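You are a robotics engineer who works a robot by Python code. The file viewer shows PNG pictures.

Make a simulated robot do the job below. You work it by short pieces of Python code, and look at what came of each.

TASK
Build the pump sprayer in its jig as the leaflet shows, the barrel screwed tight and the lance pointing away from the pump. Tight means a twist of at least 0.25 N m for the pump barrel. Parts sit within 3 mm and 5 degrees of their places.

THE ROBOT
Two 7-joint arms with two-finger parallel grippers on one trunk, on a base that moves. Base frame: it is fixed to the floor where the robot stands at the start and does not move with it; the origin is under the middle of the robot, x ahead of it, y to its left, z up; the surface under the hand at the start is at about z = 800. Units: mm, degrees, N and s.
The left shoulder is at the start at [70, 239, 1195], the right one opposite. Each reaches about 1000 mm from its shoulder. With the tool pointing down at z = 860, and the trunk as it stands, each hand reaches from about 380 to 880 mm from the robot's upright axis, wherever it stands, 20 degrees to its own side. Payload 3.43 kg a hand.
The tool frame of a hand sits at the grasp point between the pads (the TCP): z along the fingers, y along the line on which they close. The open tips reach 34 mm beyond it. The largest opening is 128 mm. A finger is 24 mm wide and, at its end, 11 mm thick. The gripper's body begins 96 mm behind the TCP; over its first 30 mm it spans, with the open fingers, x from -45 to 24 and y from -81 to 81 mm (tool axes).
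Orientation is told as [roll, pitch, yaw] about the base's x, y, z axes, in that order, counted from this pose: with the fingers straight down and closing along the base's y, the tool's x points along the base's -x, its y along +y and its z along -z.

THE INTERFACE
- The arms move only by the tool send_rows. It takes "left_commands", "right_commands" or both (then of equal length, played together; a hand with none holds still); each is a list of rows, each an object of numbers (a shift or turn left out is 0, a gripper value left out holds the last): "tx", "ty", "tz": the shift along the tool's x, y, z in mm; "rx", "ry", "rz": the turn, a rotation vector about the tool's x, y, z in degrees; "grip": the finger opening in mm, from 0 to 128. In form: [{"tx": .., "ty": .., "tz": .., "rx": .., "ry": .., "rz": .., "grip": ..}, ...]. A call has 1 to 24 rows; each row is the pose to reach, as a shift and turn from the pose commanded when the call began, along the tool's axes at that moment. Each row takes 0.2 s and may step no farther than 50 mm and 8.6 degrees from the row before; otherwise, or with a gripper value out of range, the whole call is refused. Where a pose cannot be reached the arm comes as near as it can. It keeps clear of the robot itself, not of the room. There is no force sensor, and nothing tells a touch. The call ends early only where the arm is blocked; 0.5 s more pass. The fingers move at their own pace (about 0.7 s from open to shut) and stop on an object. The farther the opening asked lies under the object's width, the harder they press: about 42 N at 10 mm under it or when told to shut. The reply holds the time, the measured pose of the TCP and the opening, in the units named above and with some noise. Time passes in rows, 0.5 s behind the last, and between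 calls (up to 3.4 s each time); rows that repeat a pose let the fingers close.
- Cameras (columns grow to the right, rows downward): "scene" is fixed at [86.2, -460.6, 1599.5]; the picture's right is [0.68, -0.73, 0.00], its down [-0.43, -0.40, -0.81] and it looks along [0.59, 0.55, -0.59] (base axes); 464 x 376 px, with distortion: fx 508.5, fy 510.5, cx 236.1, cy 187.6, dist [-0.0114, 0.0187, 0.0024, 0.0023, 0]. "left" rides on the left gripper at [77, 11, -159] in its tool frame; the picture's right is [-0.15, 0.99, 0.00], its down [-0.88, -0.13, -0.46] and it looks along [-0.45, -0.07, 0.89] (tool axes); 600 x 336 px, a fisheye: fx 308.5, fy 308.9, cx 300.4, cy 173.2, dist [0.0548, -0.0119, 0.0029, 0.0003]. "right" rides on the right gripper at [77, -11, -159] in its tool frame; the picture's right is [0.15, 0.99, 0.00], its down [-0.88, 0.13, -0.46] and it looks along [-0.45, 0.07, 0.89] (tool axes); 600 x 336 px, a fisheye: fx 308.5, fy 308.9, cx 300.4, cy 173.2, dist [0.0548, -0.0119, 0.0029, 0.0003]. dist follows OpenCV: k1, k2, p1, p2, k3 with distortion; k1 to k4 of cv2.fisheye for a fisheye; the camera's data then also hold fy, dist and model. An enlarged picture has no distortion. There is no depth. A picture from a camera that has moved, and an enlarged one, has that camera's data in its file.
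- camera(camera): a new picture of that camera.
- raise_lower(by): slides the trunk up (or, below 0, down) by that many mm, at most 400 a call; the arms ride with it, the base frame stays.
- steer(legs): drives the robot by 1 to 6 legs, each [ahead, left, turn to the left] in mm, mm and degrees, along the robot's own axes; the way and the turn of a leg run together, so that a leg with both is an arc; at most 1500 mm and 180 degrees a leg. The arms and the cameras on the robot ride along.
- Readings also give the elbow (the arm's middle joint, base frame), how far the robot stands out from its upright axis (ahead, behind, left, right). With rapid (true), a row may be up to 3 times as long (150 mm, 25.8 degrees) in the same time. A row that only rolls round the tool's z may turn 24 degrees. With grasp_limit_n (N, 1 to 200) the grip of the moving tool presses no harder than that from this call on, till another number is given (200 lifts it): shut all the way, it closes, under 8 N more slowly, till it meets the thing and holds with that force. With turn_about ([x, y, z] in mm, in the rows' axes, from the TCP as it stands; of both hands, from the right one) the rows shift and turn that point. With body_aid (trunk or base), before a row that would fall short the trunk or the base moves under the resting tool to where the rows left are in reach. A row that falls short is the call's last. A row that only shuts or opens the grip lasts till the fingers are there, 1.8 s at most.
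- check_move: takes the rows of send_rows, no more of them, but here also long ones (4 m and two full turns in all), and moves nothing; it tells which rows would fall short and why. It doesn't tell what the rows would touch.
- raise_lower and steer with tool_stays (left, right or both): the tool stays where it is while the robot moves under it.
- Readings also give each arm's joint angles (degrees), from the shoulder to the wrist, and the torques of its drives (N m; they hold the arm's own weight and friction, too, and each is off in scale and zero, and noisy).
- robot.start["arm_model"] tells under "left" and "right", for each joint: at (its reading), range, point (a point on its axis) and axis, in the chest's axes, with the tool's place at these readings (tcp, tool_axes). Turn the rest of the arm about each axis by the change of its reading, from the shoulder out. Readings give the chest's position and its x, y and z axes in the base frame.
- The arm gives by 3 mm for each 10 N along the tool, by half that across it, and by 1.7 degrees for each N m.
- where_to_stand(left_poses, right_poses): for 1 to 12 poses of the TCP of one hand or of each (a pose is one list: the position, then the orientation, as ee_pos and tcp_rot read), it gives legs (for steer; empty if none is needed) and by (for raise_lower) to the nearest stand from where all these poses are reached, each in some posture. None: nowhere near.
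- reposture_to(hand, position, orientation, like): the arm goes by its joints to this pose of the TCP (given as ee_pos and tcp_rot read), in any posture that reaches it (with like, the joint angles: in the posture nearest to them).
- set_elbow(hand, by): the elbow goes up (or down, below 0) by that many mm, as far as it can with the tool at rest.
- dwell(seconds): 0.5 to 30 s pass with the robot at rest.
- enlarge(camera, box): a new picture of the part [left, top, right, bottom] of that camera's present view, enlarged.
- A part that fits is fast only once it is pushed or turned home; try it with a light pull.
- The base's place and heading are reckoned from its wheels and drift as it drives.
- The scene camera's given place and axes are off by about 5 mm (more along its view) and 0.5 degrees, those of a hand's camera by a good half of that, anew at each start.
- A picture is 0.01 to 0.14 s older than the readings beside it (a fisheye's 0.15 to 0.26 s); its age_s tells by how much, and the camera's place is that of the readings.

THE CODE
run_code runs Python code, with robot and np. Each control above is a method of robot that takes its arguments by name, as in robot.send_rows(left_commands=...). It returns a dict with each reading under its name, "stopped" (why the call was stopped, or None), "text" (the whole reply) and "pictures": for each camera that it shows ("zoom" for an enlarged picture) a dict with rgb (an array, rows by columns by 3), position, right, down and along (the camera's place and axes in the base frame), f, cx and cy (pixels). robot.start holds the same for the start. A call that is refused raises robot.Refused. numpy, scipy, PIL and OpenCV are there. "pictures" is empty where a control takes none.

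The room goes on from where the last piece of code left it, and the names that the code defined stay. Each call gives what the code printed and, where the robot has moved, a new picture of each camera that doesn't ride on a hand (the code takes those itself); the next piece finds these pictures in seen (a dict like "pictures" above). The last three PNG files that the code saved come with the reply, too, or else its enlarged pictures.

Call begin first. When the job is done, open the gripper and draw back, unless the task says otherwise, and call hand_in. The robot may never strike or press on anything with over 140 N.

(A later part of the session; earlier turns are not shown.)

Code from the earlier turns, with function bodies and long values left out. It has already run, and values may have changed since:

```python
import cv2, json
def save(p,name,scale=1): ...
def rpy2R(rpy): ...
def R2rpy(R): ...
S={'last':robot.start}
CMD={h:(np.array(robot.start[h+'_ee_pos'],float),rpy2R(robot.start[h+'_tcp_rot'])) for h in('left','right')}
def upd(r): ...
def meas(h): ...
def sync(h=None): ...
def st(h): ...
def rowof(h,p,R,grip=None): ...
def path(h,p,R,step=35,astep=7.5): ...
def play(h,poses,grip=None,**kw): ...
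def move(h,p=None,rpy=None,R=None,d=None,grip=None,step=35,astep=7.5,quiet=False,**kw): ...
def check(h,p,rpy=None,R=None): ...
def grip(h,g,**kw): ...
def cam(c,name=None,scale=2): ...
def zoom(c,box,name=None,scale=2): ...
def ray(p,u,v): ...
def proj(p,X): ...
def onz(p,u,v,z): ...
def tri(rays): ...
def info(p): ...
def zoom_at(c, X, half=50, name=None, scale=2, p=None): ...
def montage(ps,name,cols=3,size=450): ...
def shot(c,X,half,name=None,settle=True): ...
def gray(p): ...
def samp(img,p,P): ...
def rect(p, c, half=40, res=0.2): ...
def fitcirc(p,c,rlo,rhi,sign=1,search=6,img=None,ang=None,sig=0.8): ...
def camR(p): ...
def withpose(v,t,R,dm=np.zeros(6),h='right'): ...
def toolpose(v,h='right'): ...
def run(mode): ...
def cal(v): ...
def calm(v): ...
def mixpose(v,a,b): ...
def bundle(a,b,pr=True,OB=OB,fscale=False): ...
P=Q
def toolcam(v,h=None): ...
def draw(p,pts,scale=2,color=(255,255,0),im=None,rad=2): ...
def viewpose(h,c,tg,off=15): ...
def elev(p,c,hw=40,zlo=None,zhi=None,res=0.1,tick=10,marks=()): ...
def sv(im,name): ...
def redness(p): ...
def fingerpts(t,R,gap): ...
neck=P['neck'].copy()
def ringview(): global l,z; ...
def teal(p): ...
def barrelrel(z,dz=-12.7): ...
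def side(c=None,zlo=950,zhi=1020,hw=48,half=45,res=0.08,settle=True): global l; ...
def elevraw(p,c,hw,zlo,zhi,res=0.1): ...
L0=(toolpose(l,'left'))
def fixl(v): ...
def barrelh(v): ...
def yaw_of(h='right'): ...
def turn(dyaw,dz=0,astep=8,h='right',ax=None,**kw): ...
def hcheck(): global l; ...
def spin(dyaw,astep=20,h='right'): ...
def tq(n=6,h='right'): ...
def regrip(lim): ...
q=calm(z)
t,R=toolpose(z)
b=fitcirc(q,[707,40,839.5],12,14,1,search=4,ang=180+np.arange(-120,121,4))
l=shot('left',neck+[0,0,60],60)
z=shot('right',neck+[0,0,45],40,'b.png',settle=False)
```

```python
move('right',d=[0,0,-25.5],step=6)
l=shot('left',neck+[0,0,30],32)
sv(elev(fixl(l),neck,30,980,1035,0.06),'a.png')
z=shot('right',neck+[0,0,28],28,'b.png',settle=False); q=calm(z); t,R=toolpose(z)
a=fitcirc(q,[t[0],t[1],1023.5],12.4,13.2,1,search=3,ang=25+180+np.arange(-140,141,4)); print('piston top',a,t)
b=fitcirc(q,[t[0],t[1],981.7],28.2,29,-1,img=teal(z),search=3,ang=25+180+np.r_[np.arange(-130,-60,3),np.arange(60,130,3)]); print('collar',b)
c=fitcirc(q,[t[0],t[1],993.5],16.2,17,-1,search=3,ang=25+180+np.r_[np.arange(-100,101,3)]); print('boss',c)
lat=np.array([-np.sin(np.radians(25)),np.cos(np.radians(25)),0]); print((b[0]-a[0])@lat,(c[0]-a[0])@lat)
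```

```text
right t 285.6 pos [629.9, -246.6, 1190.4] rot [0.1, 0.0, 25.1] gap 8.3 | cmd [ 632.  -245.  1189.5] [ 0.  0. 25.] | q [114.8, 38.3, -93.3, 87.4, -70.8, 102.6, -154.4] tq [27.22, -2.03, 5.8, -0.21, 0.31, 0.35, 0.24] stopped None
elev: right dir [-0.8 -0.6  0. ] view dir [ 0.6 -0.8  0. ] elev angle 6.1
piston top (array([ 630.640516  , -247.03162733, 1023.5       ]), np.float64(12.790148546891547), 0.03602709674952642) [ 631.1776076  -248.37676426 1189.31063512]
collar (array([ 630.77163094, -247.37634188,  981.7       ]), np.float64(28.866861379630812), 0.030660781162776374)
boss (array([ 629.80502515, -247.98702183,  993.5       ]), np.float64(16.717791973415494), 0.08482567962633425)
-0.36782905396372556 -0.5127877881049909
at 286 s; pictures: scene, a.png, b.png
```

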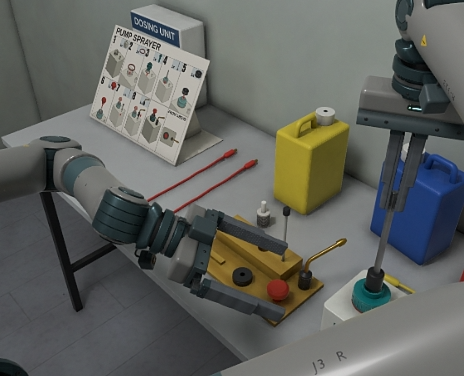

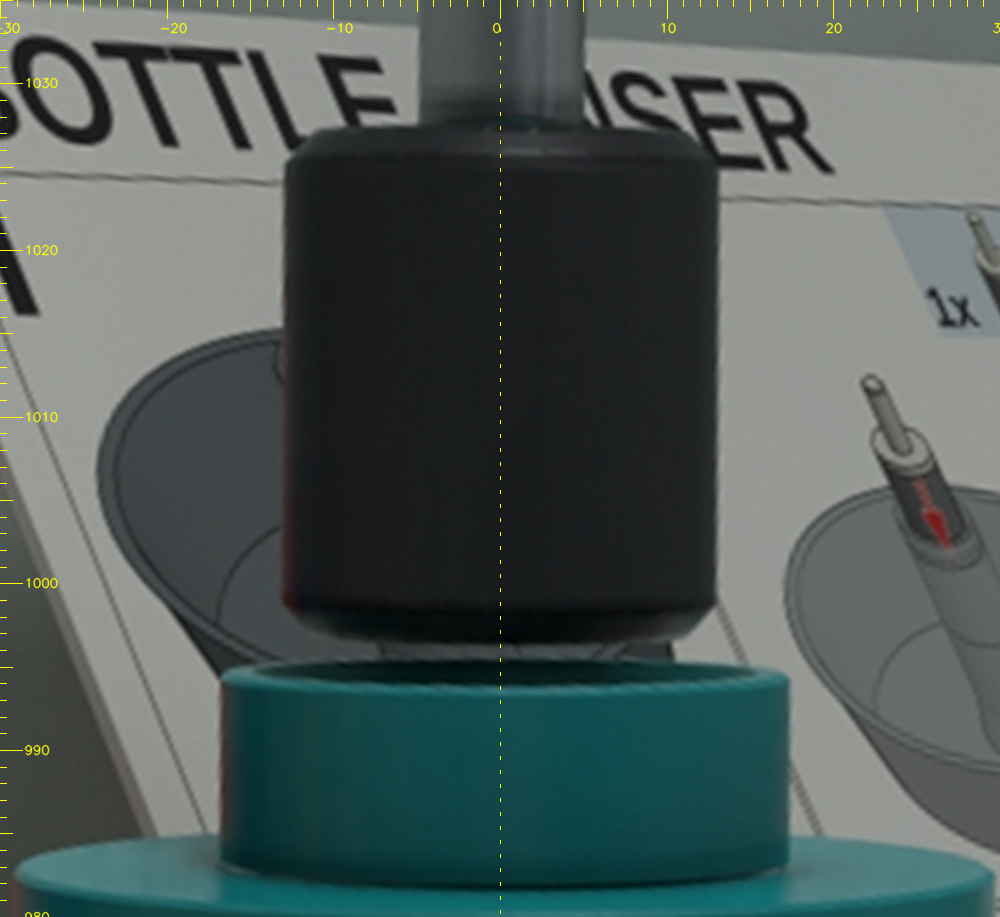

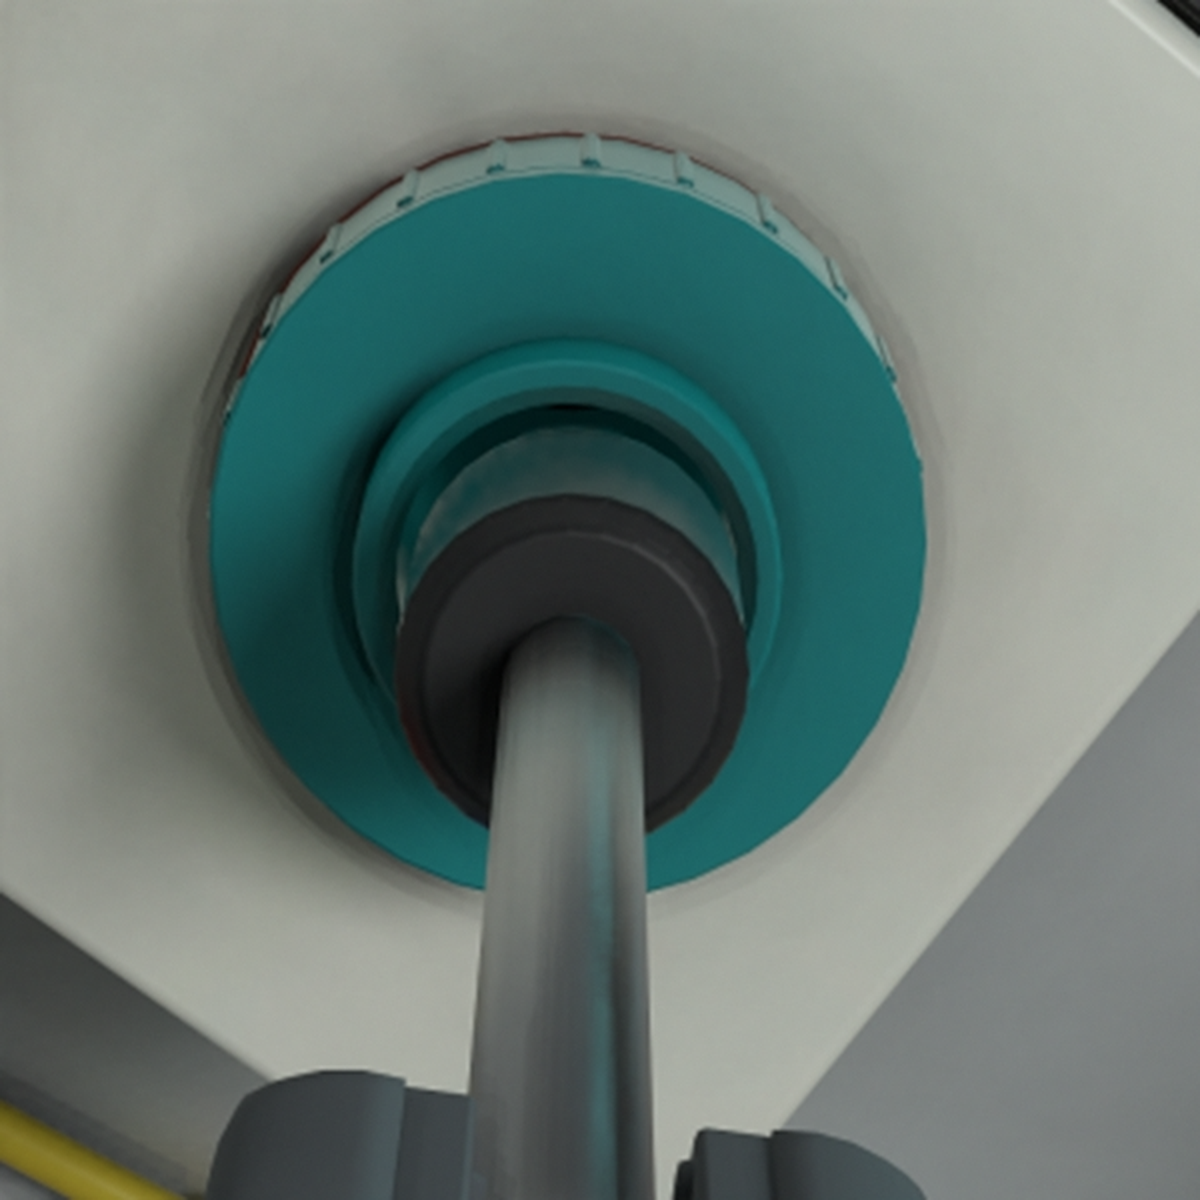

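```python
move('right',d=[-0.1,-0.5,0],quiet=True)
move('right',d=[0,0,-8],step=1.5)
move('right',d=[0,0,-10],step=2)
l=shot('left',neck+[0,0,30],32)
sv(elev(fixl(l),neck,30,980,1035,0.06),'a.png'); tq(3)
```

```text
right t 288.2 pos [630.2, -247.5, 1182.7] rot [0.2, 0.0, 25.1] gap 8.3 | cmd [ 631.9 -245.5 1181.5] [ 0.  0. 25.] | q [114.3, 38.6, -93.4, 88.0, -71.3, 102.0, -154.3] tq [26.83, -2.16, 6.39, -1.15, 0.08, 0.25, 0.2] stopped None
right t 289.5 pos [629.9, -246.6, 1173.0] rot [0.1, -0.1, 25.2] gap 8.3 | cmd [ 631.9 -245.5 1171.5] [ 0.  0. 25.] | q [113.5, 39.0, -93.5, 89.2, -71.8, 101.2, -153.7] tq [26.99, -1.77, 6.17, 0.11, 0.17, 0.41, 0.4] stopped None
elev: right dir [-0.8 -0.6  0. ] view dir [ 0.6 -0.8  0. ] elev angle 6.1
   tq [27.58 -2.17  6.34 -0.57  0.25  0.35  0.21] sd7 0.01 yaw lag 0.1
at 292 s; pictures: scene, a.png
```

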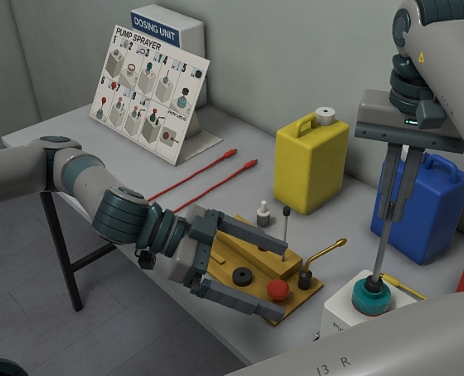

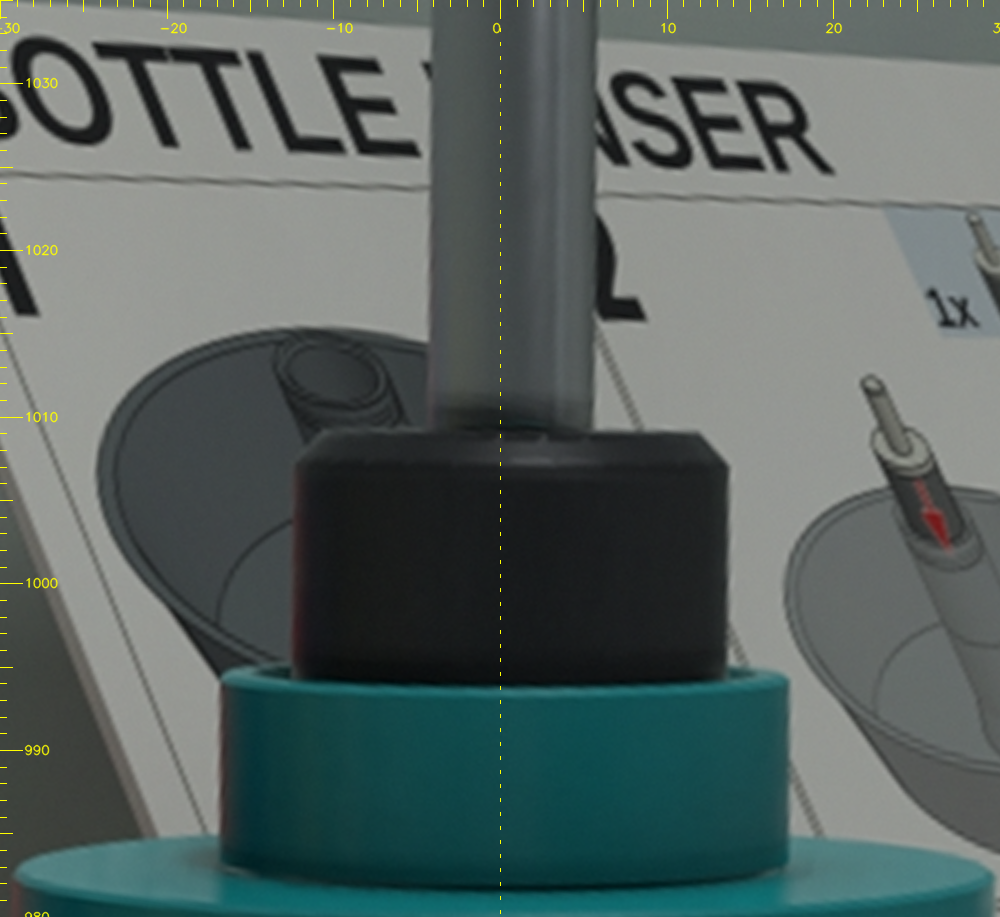

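```python
for zt in (1130,1090,1050):
    move('right',[631.7,-245.2,zt],step=5)
    if S['stop'] or S['last']['right_ee_pos'][2]-zt>4: break
tq(3)
l=shot('left',neck+[0,0,45],45)
sv(elev(fixl(l),neck,35,975,1060,0.08),'a.png')
z=shot('right',neck+[0,0,35],60,'b.png',settle=False)
```

```text
right t 293.8 pos [630.0, -246.9, 1131.3] rot [0.1, -0.1, 25.1] gap 8.3 | cmd [ 631.7 -245.2 1130. ] [ 0.  0. 25.] | q [110.1, 40.3, -94.0, 92.4, -74.4, 98.0, -152.5] tq [27.08, -1.21, 6.55, 0.36, 0.14, 0.43, 0.28] stopped None
right t 295.9 pos [630.1, -246.4, 1090.9] rot [0.1, -0.1, 25.1] gap 8.3 | cmd [ 631.7 -245.2 1090. ] [ 0.  0. 25.] | q [107.5, 41.3, -96.0, 95.0, -76.6, 94.1, -151.6] tq [26.58, -1.84, 6.18, -0.77, 0.39, 0.37, 0.31] stopped None
right t 298.0 pos [630.3, -246.9, 1051.6] rot [0.1, 0.0, 25.1] gap 8.3 | cmd [ 631.7 -245.2 1050. ] [ 0.  0. 25.] | q [104.1, 41.7, -96.8, 96.4, -79.3, 91.3, -150.9] tq [26.68, 0.45, 6.82, 0.63, 0.21, 0.19, 0.27] stopped None
   tq [28.04 -0.78  6.68  0.42  0.25  0.31  0.23] sd7 0.05 yaw lag 0.1
elev: right dir [-0.8 -0.6  0. ] view dir [ 0.6 -0.8  0. ] elev angle 6.1
at 300 s; pictures: scene, a.png, b.png
```

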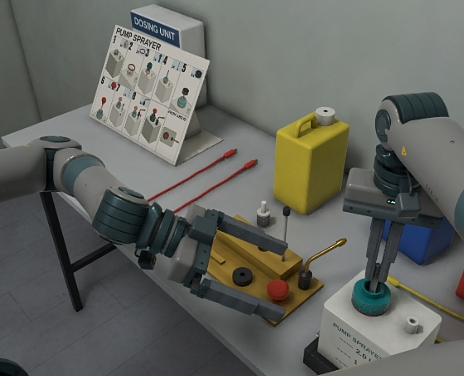

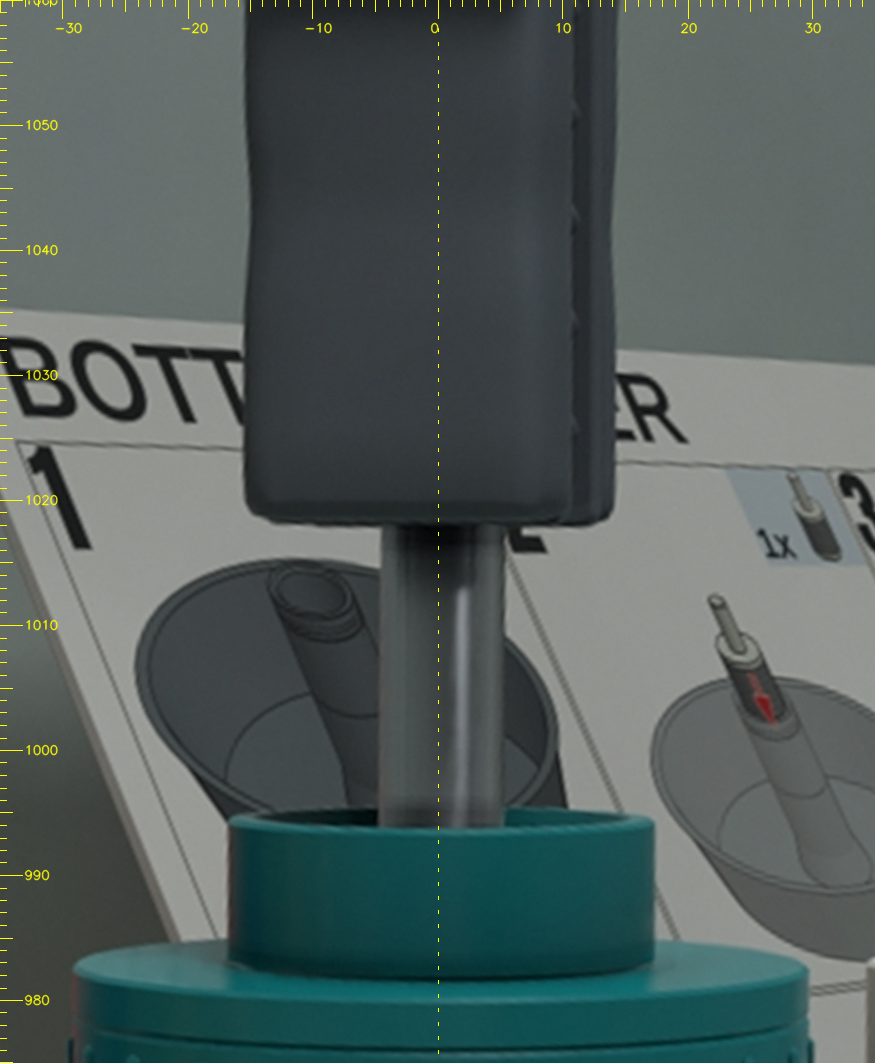

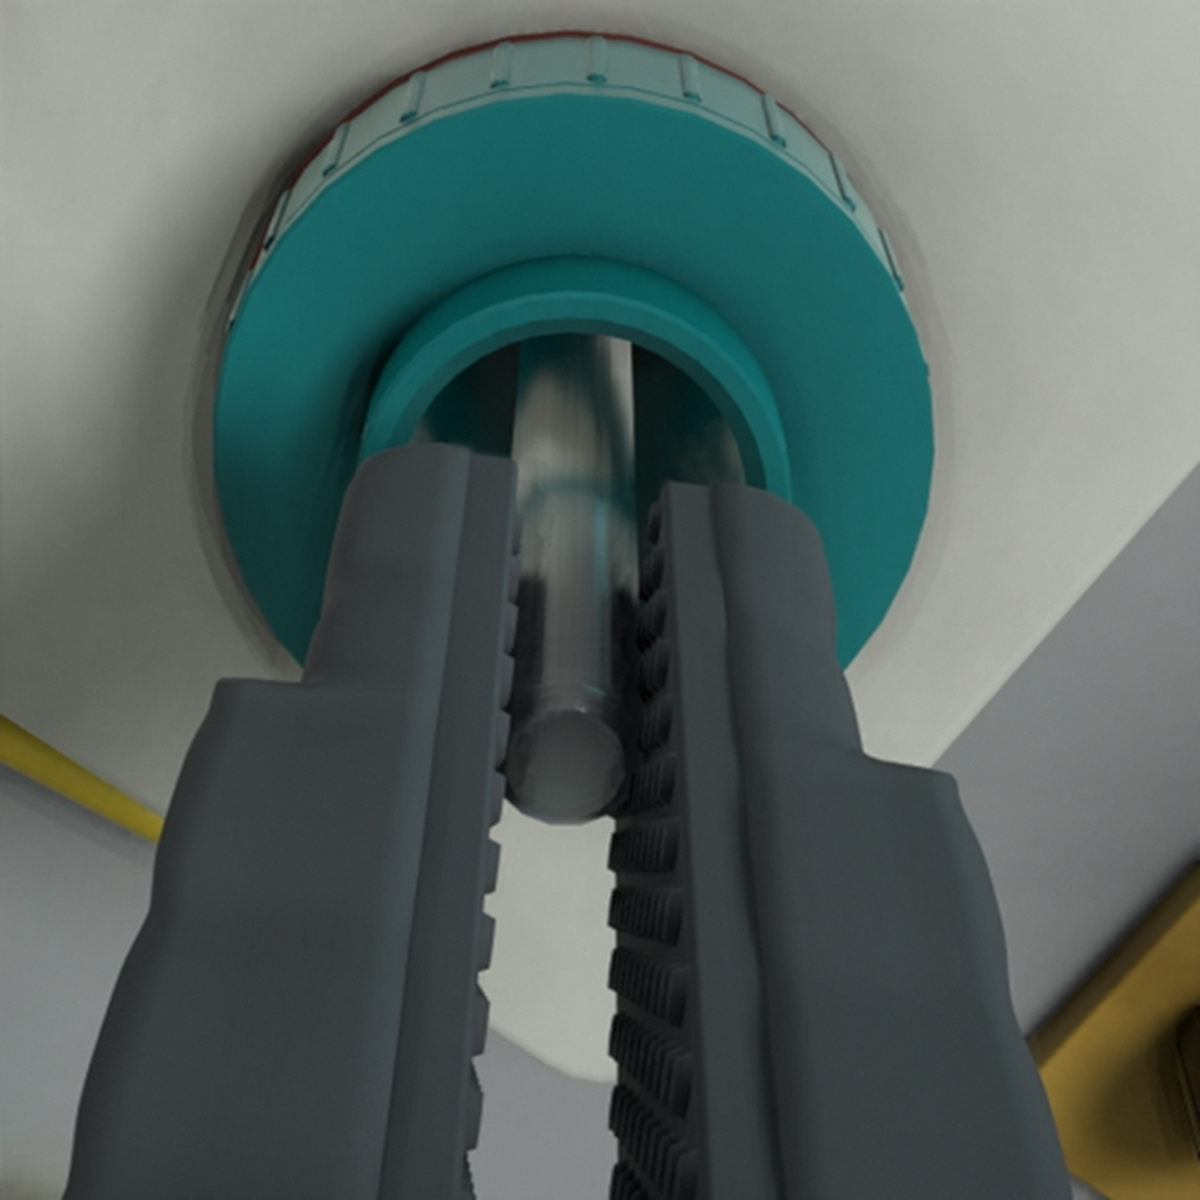

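```python
def vtemplate(v,c,u0,u1,z0,z1,res=0.1):
    im,us,zs=elevraw(fixl(v),c,45,z0,z1,res); return im[:,(us>=u0)&(us<=u1)].astype(np.float32)
def vshift(T,v,c,u0,u1,z0,z1,dn,up=4,res=0.1):
    I=vtemplate(v,c,u0-2,u1+2,z0-dn,z1+up,res)
    m=cv2.matchTemplate(I,T,cv2.TM_CCOEFF_NORMED); j=np.unravel_index(m.argmax(),m.shape)
    return round(up-j[0]*res,2),round(j[1]*res-2,2),round(float(m.max()),2)
l=shot('left',neck+[0,0,55],50,settle=False)
T0=vtemplate(l,neck,-20,20,1050,1068)
z0=CMD['right'][0][2]
for i in range(7):
    move('right',d=[0,0,-3 if i<3 else -2.5],step=1.5,quiet=True)
    l=shot('left',neck+[0,0,55],50); s_=vshift(T0,l,neck,-20,20,1050,1068,25); dz=CMD['right'][0][2]-z0
    r=S['last']; print('cmd',dz,'seen',s_,'lag',round(s_[0]-dz,2),r['right_ee_pos'],r['right_joint torques'])
    if s_[0]-dz>2.2: break
sv(elev(fixl(l),neck,35,985,1070,0.08),'a.png')
```

```text
cmd -3.0 seen (np.float64(-4.1), np.float64(-0.1), 1.0) lag -1.1 [630.1, -246.4, 1047.9] [27.88, -0.74, 7.17, 0.06, 0.21, 0.26, 0.26]
cmd -6.0 seen (np.float64(-6.8), np.float64(0.6), 1.0) lag -0.8 [629.5, -247.5, 1045.3] [27.54, 0.47, 6.58, 0.78, 0.3, 0.31, 0.28]
cmd -9.0 seen (np.float64(-9.2), np.float64(0.4), 1.0) lag -0.2 [629.5, -247.5, 1042.9] [27.61, -0.8, 6.92, 1.12, 0.18, 0.39, 0.27]
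cmd -11.5 seen (np.float64(-12.7), np.float64(0.5), 1.0) lag -1.2 [629.9, -246.0, 1040.1] [27.8, -0.36, 7.3, 0.27, 0.28, 0.32, 0.26]
cmd -14.0 seen (np.float64(-14.0), np.float64(-0.1), 0.99) lag 0.0 [630.5, -246.7, 1037.6] [26.03, -1.22, 5.79, 0.1, 0.17, 0.33, 0.17]
cmd -16.5 seen (np.float64(-14.2), np.float64(-0.5), 1.0) lag 2.3 [630.8, -246.4, 1037.5] [21.58, -0.86, 3.92, 0.88, 0.05, -0.07, 0.24]
elev: right dir [-0.8 -0.6  0. ] view dir [ 0.6 -0.8  0. ] elev angle 6.1
at 308 s; pictures: scene, a.png
```

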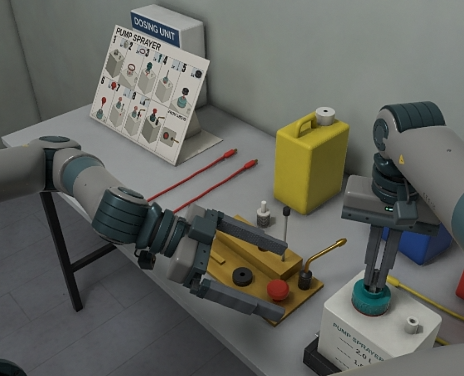

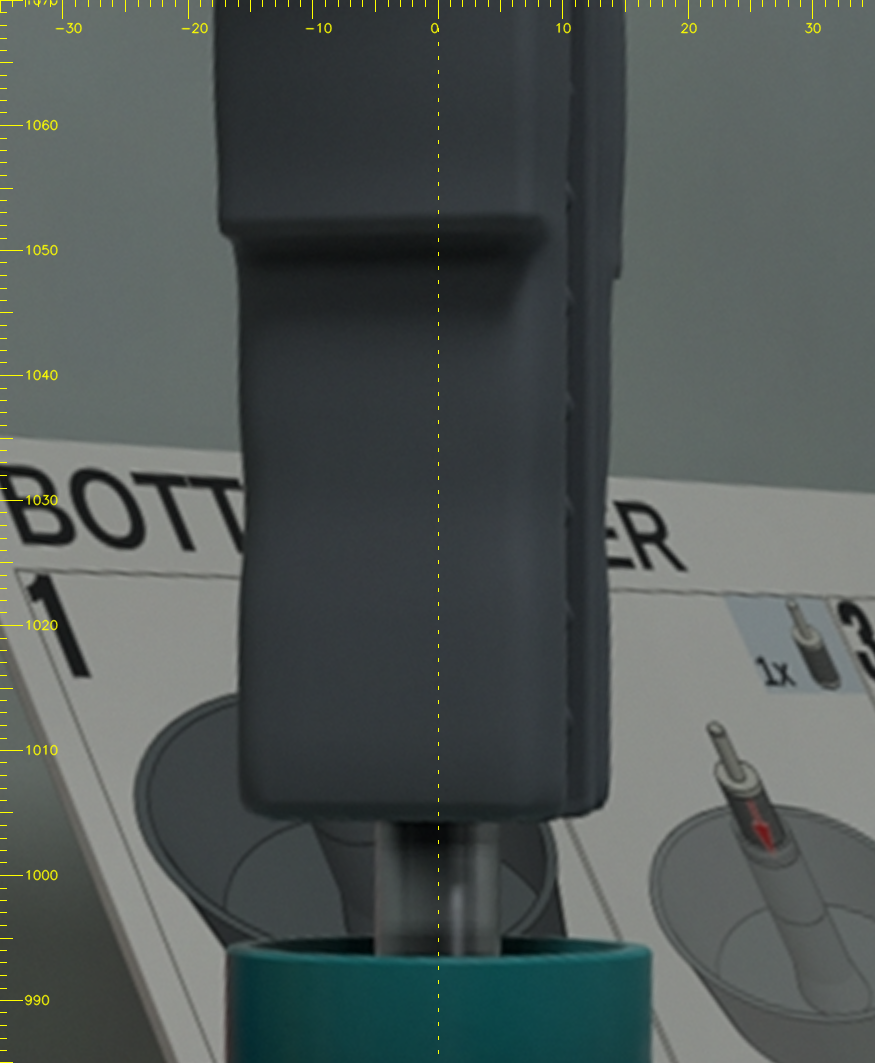

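```python
move('right',d=[0,0,2.5],quiet=True)
grip('right',34)
move('right',d=[0,0,60],step=12)
l=shot('left',neck+[0,0,40],40)
sv(elev(fixl(l),neck,35,975,1045,0.07),'a.png')
z=shot('right',neck+[0,0,35],45,'b.png',settle=False)
```

```text
right t 308.9 pos [630.1, -247.0, 1036.4] rot [-0.3, 0.0, 25.1] gap 33.4 | cmd [ 631.7 -245.2 1036. ] [ 0.  0. 25.] | q [102.8, 41.8, -97.1, 97.1, -80.8, 90.3, -150.4] tq [28.05, -0.89, 6.91, -0.02, 0.35, 0.48, 0.22] stopped None
right t 310.4 pos [629.9, -247.1, 1096.9] rot [-0.3, 0.0, 25.2] gap 33.4 | cmd [ 631.7 -245.2 1096. ] [ 0.  0. 25.] | q [108.0, 40.8, -95.6, 94.4, -76.4, 95.1, -151.7] tq [27.5, -1.3, 7.2, -0.3, 0.29, 0.55, 0.27] stopped None
elev: right dir [-0.8 -0.6  0. ] view dir [ 0.6 -0.8  0. ] elev angle 6.1
at 311 s; pictures: scene, a.png, b.png
```

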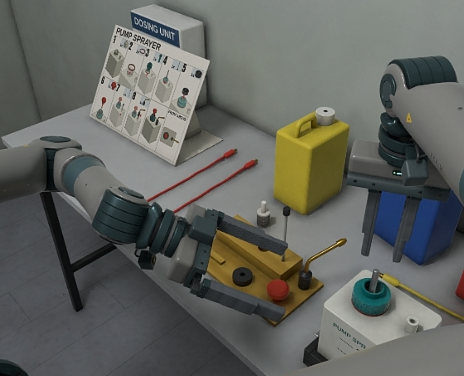

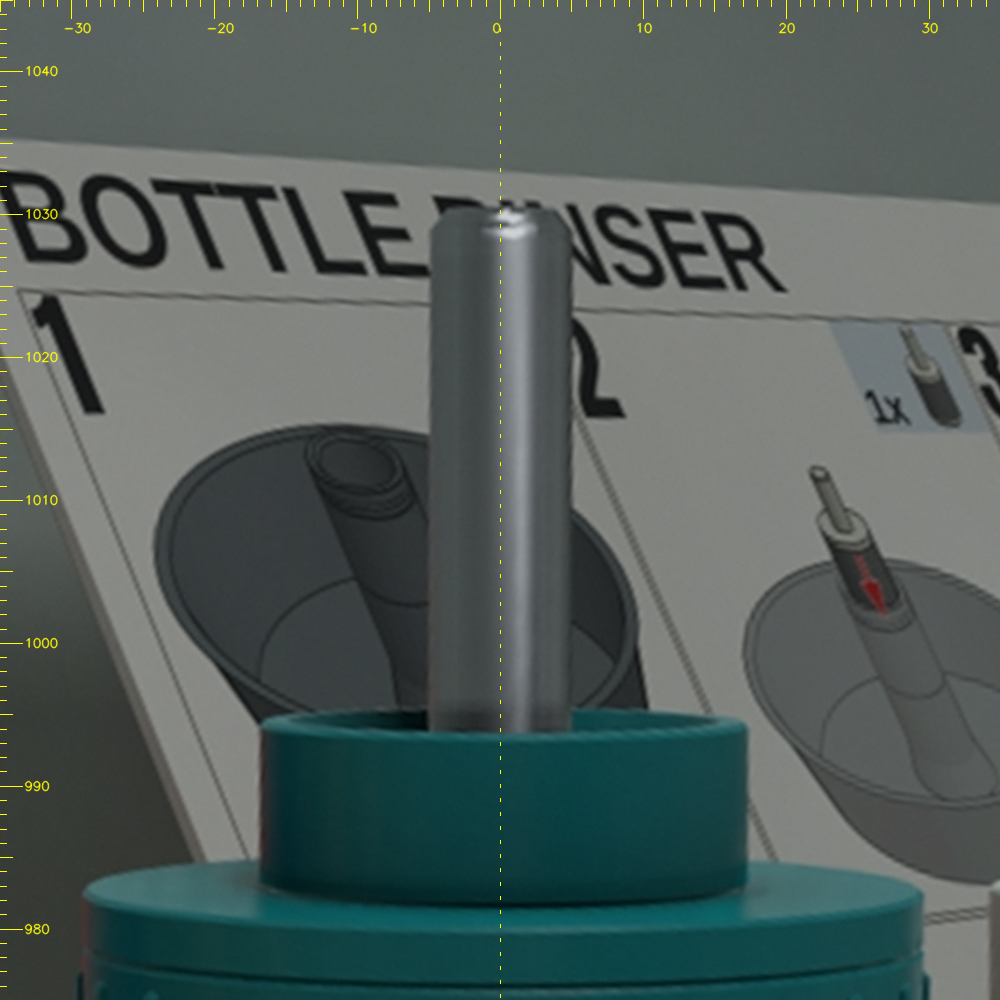

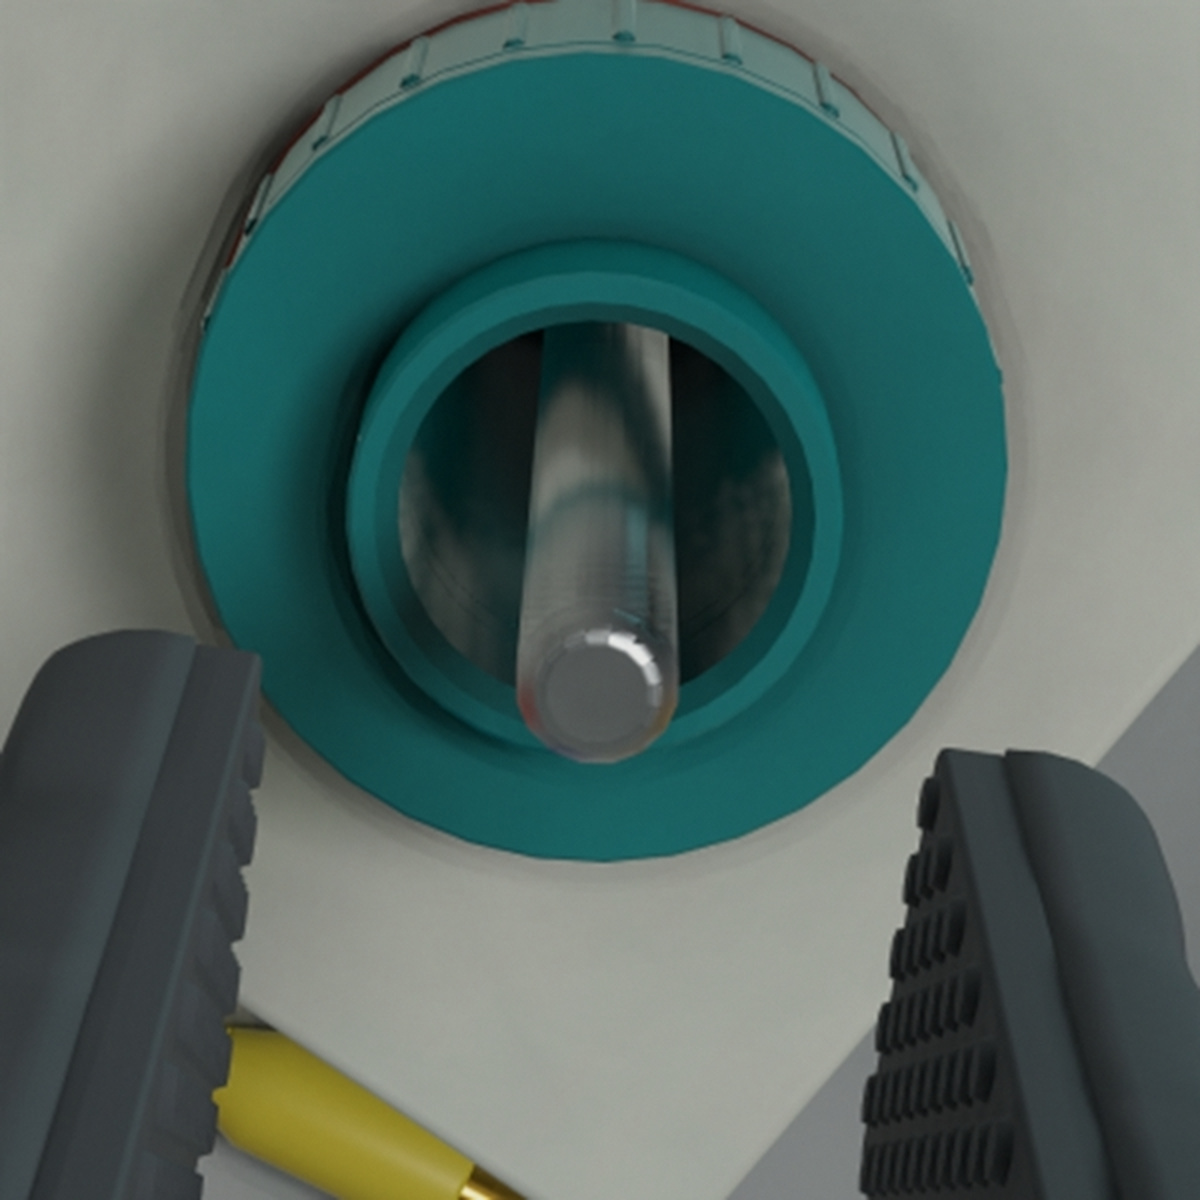

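```python
LT=(CMD['left'][0].copy(),CMD['left'][1].copy())
def left_to_tray():
    move('left',[520,200,960],rpy=[0,-62,-50],quiet=True)
    if not S['stop']: move('left',[499,239,899],rpy=[0,-60.7,-48])
def left_to_tank():
    global L0
    move('left',[520,200,960],rpy=[0,-62,-50],quiet=True)
    if not S['stop']: move('left',LT[0],R=LT[1])
left_to_tray()
move('right',[635,-245,1120],rpy=[0,0,-20],grip=58)
move('right',[630,31,1080],step=30)
move('right',[630,31,930],step=20)
z=shot('right',P['cap'],55,'a.png'); q=calm(z); t,R=toolpose(z)
a=fitcirc(q,[628.5,30,826],20,22.5,1,search=3,ang=-20+np.arange(-90,91,4)); print(a,np.round(a[0]-t,2),t)
l=shot('left',[632,0,835],55,settle=False)
sv(elev(calm(l),P['cap'],70,795,900,0.11),'b.png')
```

```text
left t 315.7 pos [500.8, 239.8, 899.8] rot [-0.1, -60.5, -48.2] gap 128.0 | cmd [499. 239. 899.] [ -0.  -60.7 -48. ] | q [52.2, 78.0, -82.7, 133.3, -149.9, 16.5, -142.9] tq [11.54, 10.56, 9.34, 3.69, -0.42, -0.8, -0.02] stopped None
right t 318.4 pos [633.0, -246.7, 1120.7] rot [-0.4, -0.2, -20.1] gap 57.5 | cmd [ 635. -245. 1120.] [  0.   0. -20.] | q [111.7, 39.8, -98.3, 92.0, -73.6, 95.2, -108.2] tq [26.31, -1.02, 6.42, 0.2, 0.11, 0.2, 0.22] stopped None
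right t 321.1 pos [627.3, 31.0, 1081.4] rot [-0.4, -0.1, -20.1] gap 57.5 | cmd [ 630.   31. 1080.] [  0.   0. -20.] | q [107.4, 9.3, -97.3, 81.0, -72.7, 88.7, -89.5] tq [29.91, 3.43, 6.42, -0.47, 0.14, 0.28, 0.38] stopped None
right t 323.2 pos [627.4, 29.9, 931.8] rot [-0.3, -0.2, -20.1] gap 57.5 | cmd [630.  31. 930.] [  0.   0. -20.] | q [96.7, 9.1, -104.6, 83.8, -82.1, 77.6, -86.9] tq [31.39, 1.95, 7.37, 0.83, 0.1, 0.26, 0.26] stopped None
(array([627.13452503,  29.87515831, 826.        ]), np.float64(20.46999272066185), 0.1471418542210401) [  -0.75    1.2  -105.02] [627.88000631  28.67963039 931.01952879]
elev: right dir [-0.827 -0.562  0.   ] view dir [ 0.562 -0.827  0.   ] elev angle 11.0
at 324 s; pictures: scene, a.png, b.png
```

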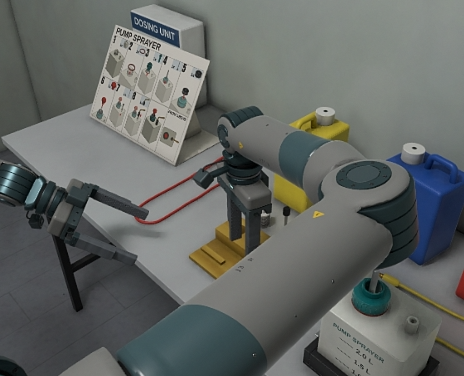

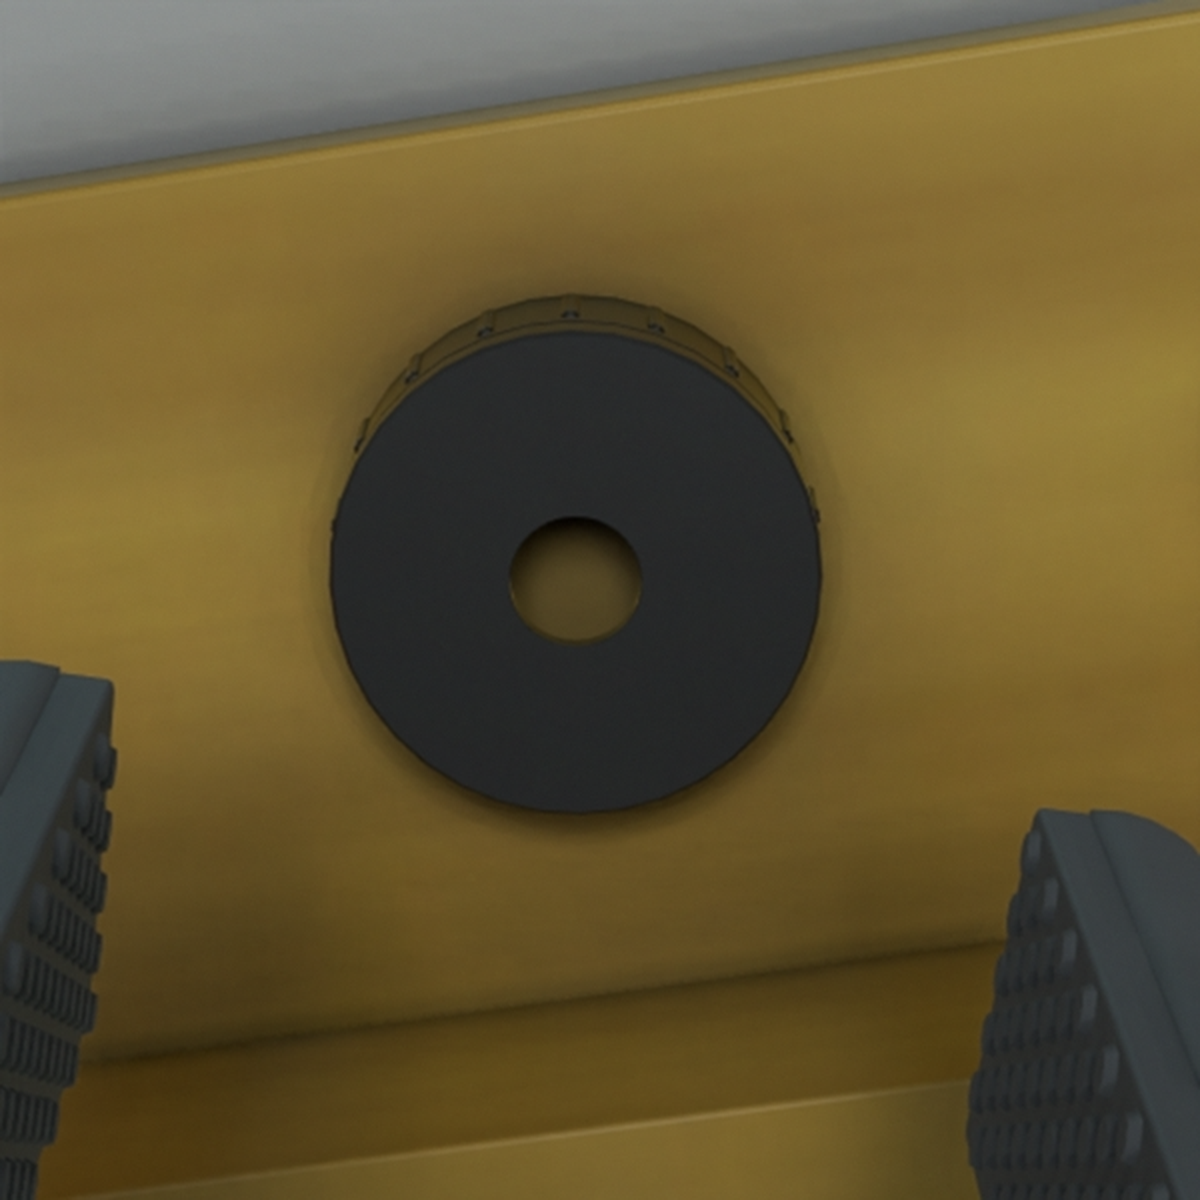

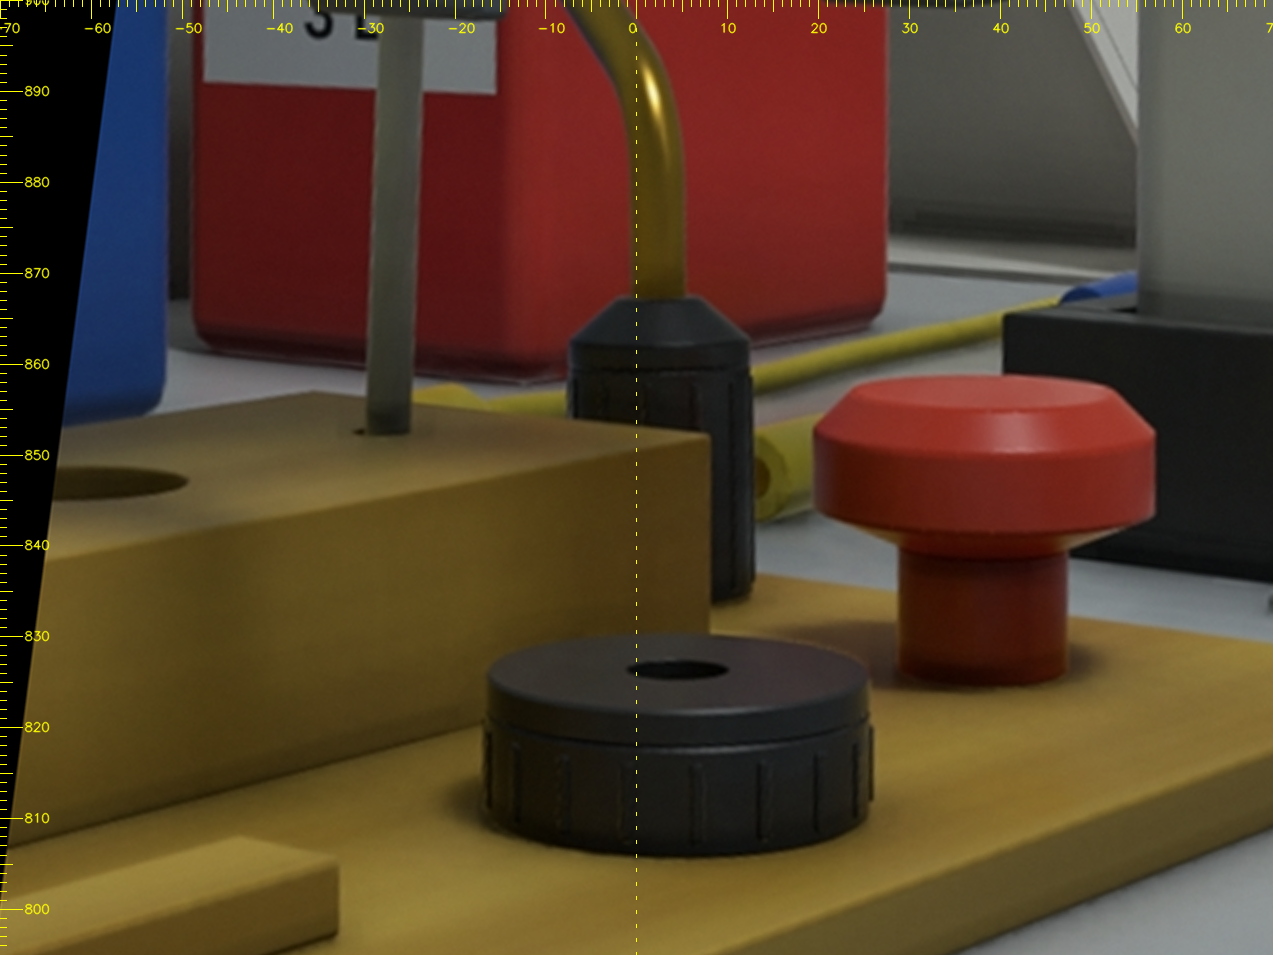

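```python
def capfit(z,zc,az):
    q=calm(z); t,R=toolpose(z)
    a=fitcirc(q,[t[0],t[1],zc],20,21.2,1,search=4,ang=az+np.r_[np.arange(-50,51,3),np.arange(130,231,3)]); print('cap',a,np.round(a[0]-t,2),'tool',np.round(R.T@(a[0]-t),2),t); return a[0]-t
move('right',d=[-0.5,0.8,-70],step=12)
z=shot('right',P['cap'],55); d_=capfit(z,824.5,-20)
move('right',d=[d_[0],d_[1]-0.35,-14.5],step=4)
z=shot('right',P['cap'],65,'a.png'); d_=capfit(z,824.5,-20)
l=shot('left',[632,30,830],40,settle=False)
sv(elev(calm(l),P['cap'],50,795,860,0.09),'b.png')
```

```text
right t 325.3 pos [628.4, 30.3, 859.8] rot [-0.3, -0.2, -20.1] gap 57.5 | cmd [629.5  31.8 860. ] [  0.   0. -20.] | q [91.0, 8.1, -107.3, 81.8, -86.8, 73.4, -86.8] tq [31.11, 1.17, 6.63, 1.09, 0.11, 0.24, 0.33] stopped None
cap (array([628.1894389,  29.4173896, 824.5      ]), np.float64(20.735028540565846), 0.02205433433605819) [ -1.42   0.11 -35.84] tool [ 1.49 -0.16 35.84] [629.60826126  29.30770769 860.34097373]
right t 327.0 pos [626.9, 31.0, 845.9] rot [-0.3, -0.3, -20.1] gap 57.5 | cmd [628.1  31.6 845.5] [  0.   0. -20.] | q [89.8, 8.0, -107.8, 81.5, -87.8, 72.5, -86.6] tq [31.06, 1.46, 6.38, 0.65, 0.17, 0.17, 0.34] stopped None
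cap (array([627.39900829,  30.00697243, 824.5       ]), np.float64(20.791884831799056), 0.03064506468515127) [  0.23   0.57 -22.08] tool [ 0.05  0.7  22.08] [627.16615322  29.44152925 846.58076708]
elev: right dir [-0.827 -0.562  0.   ] view dir [ 0.562 -0.827  0.   ] elev angle 11.1
at 328 s; pictures: scene, a.png, b.png
```

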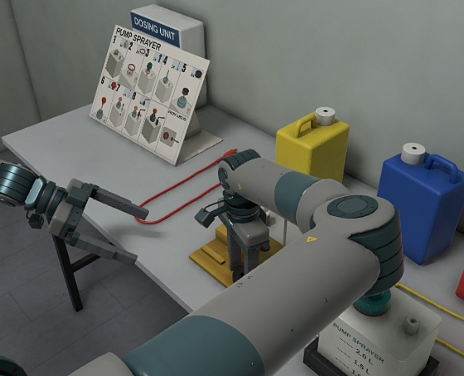

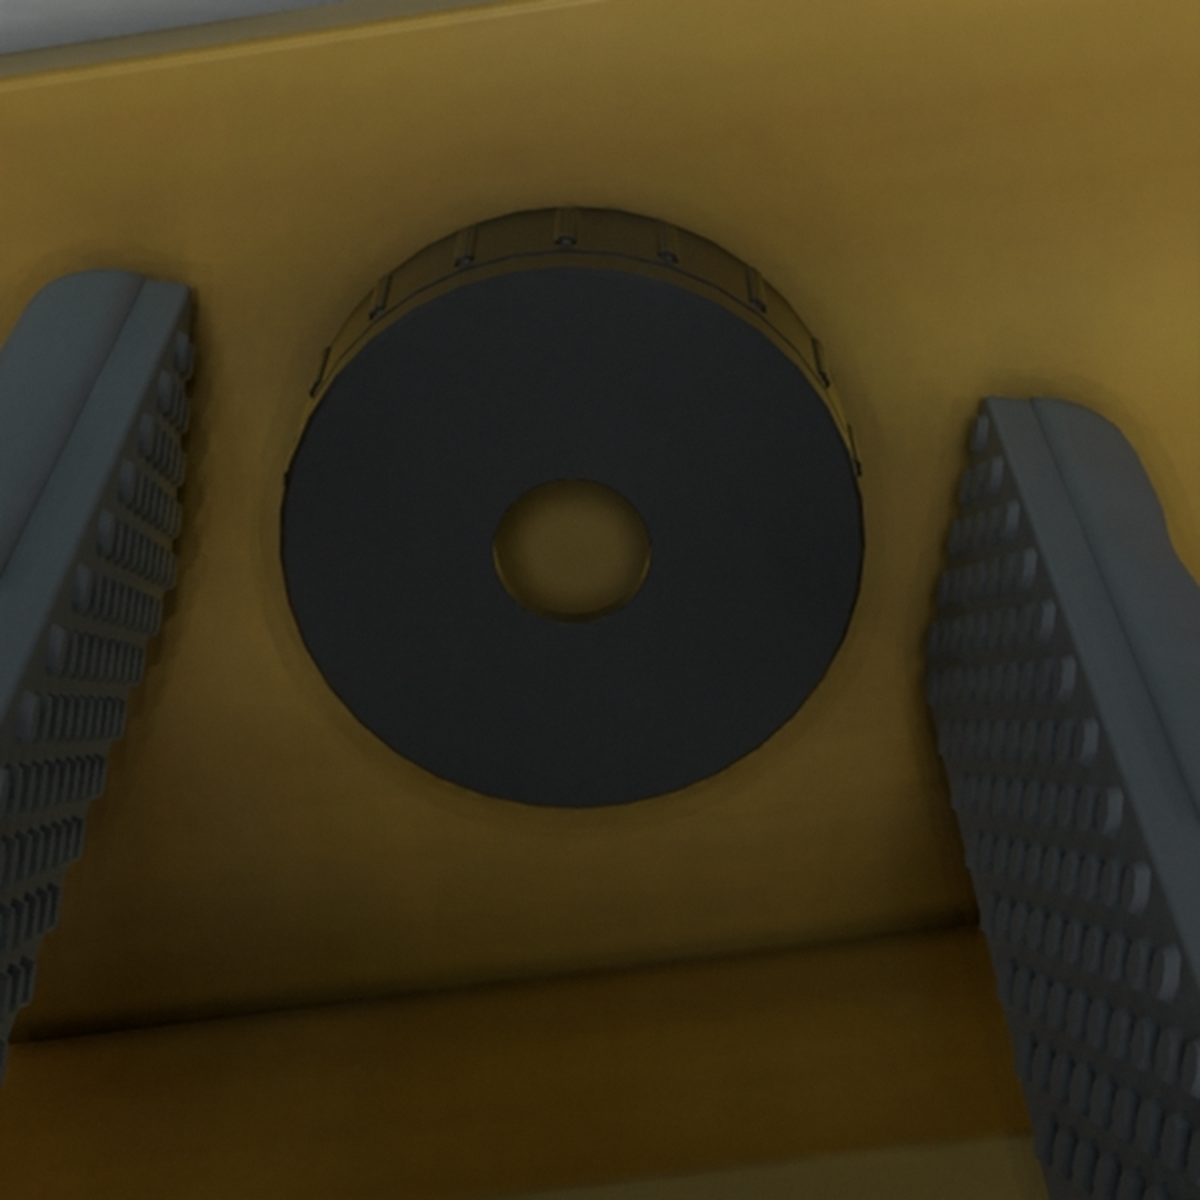

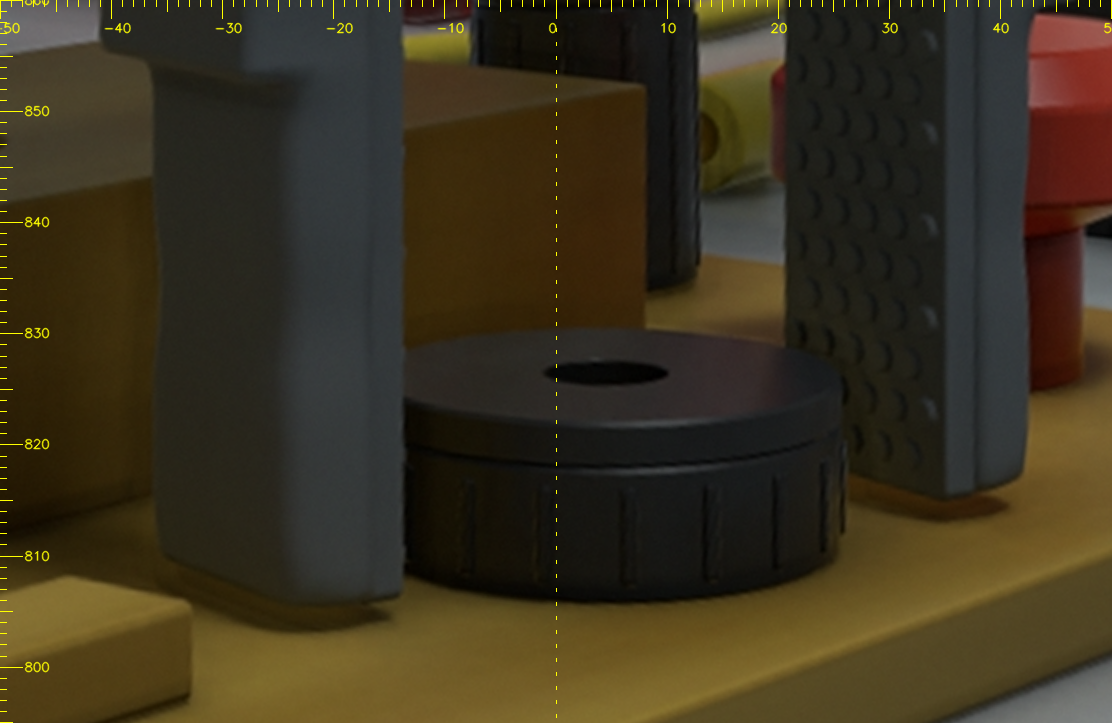

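```python
move('right',d=[0,0.2,0.7],quiet=True)
grip('right',10,grasp_limit_n=35)
upd(robot.dwell(seconds=0.7)); st('right')
move('right',d=[0,0,40],step=8)
z=shot('right',CMD['right'][0]-[0,0,22],65); t,R=toolpose(z); capfit(z,t[2]-22.6,-20)
move('right',[628,31,1120],step=25)
move('right',[631.7,-245.2,1110],rpy=[0,0,25],step=25)
left_to_tank()
l=shot('left',neck+[0,0,70],55); L0=toolpose(l,'left')
sv(elev(fixl(l),neck,45,975,1100,0.11),'a.png')
z=shot('right',neck+[0,0,75],55,'b.png',settle=False)
```

```text
right t 328.9 pos [626.1, 31.6, 846.4] rot [-0.1, -0.3, -20.1] gap 40.8 | cmd [628.1  31.8 846.2] [  0.   0. -20.] | q [89.9, 8.0, -107.8, 81.8, -88.0, 72.3, -86.4] tq [31.7, 2.05, 6.1, 1.14, 0.32, 0.52, 0.16] stopped None
right t 329.6 pos [625.7, 31.1, 846.4] rot [-0.2, -0.3, -20.1] gap 40.8 | cmd [628.1  31.8 846.2] [  0.   0. -20.] | q [89.9, 8.0, -107.8, 81.9, -87.9, 72.4, -86.4] tq [31.13, 2.74, 6.35, 0.97, 0.22, 0.37, 0.2] stopped None
right t 331.1 pos [626.9, 31.8, 884.0] rot [-0.2, -0.2, -20.1] gap 40.8 | cmd [628.1  31.8 886.2] [  0.   0. -20.] | q [92.8, 8.7, -105.9, 83.3, -85.7, 75.0, -86.3] tq [32.42, 2.34, 6.5, 0.77, 0.32, 0.44, 0.14] stopped None
cap (array([627.22124243,  30.19373115, 865.14774073]), np.float64(20.647573956936967), 0.022051274274822674) [  0.01   0.31 -22.6 ] tool [ 0.19  0.34 22.6 ] [627.21436554  29.88388762 887.74774073]
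right t 334.2 pos [624.9, 29.3, 1119.9] rot [-0.2, -0.3, -20.1] gap 40.8 | cmd [ 628.   31. 1120.] [  0.   0. -20.] | q [110.4, 9.2, -96.0, 79.2, -70.2, 91.3, -90.8] tq [31.2, 2.87, 6.69, -1.32, 0.36, 0.44, 0.22] stopped None
right t 337.2 pos [630.2, -245.5, 1109.9] rot [0.1, -0.1, 25.0] gap 40.8 | cmd [ 631.7 -245.2 1110. ] [ 0.  0. 25.] | q [107.9, 40.9, -93.9, 93.4, -76.1, 96.8, -152.0] tq [27.85, -0.66, 6.3, 0.33, 0.16, 0.49, 0.27] stopped None
left t 341.7 pos [516.0, -117.5, 1017.4] rot [-0.3, -65.7, -52.7] gap 128.0 | cmd [ 517.6 -117.6 1019.4] [ -0.  -65.6 -53. ] | q [65.1, 22.7, -77.6, 133.8, -158.5, 66.4, -123.3] tq [23.12, -0.83, 9.91, 2.99, -0.85, -0.76, -0.06] stopped None
elev: right dir [-0.798 -0.603  0.   ] view dir [ 0.603 -0.798  0.   ] elev angle 6.1
at 342 s; pictures: scene, a.png, b.png
```

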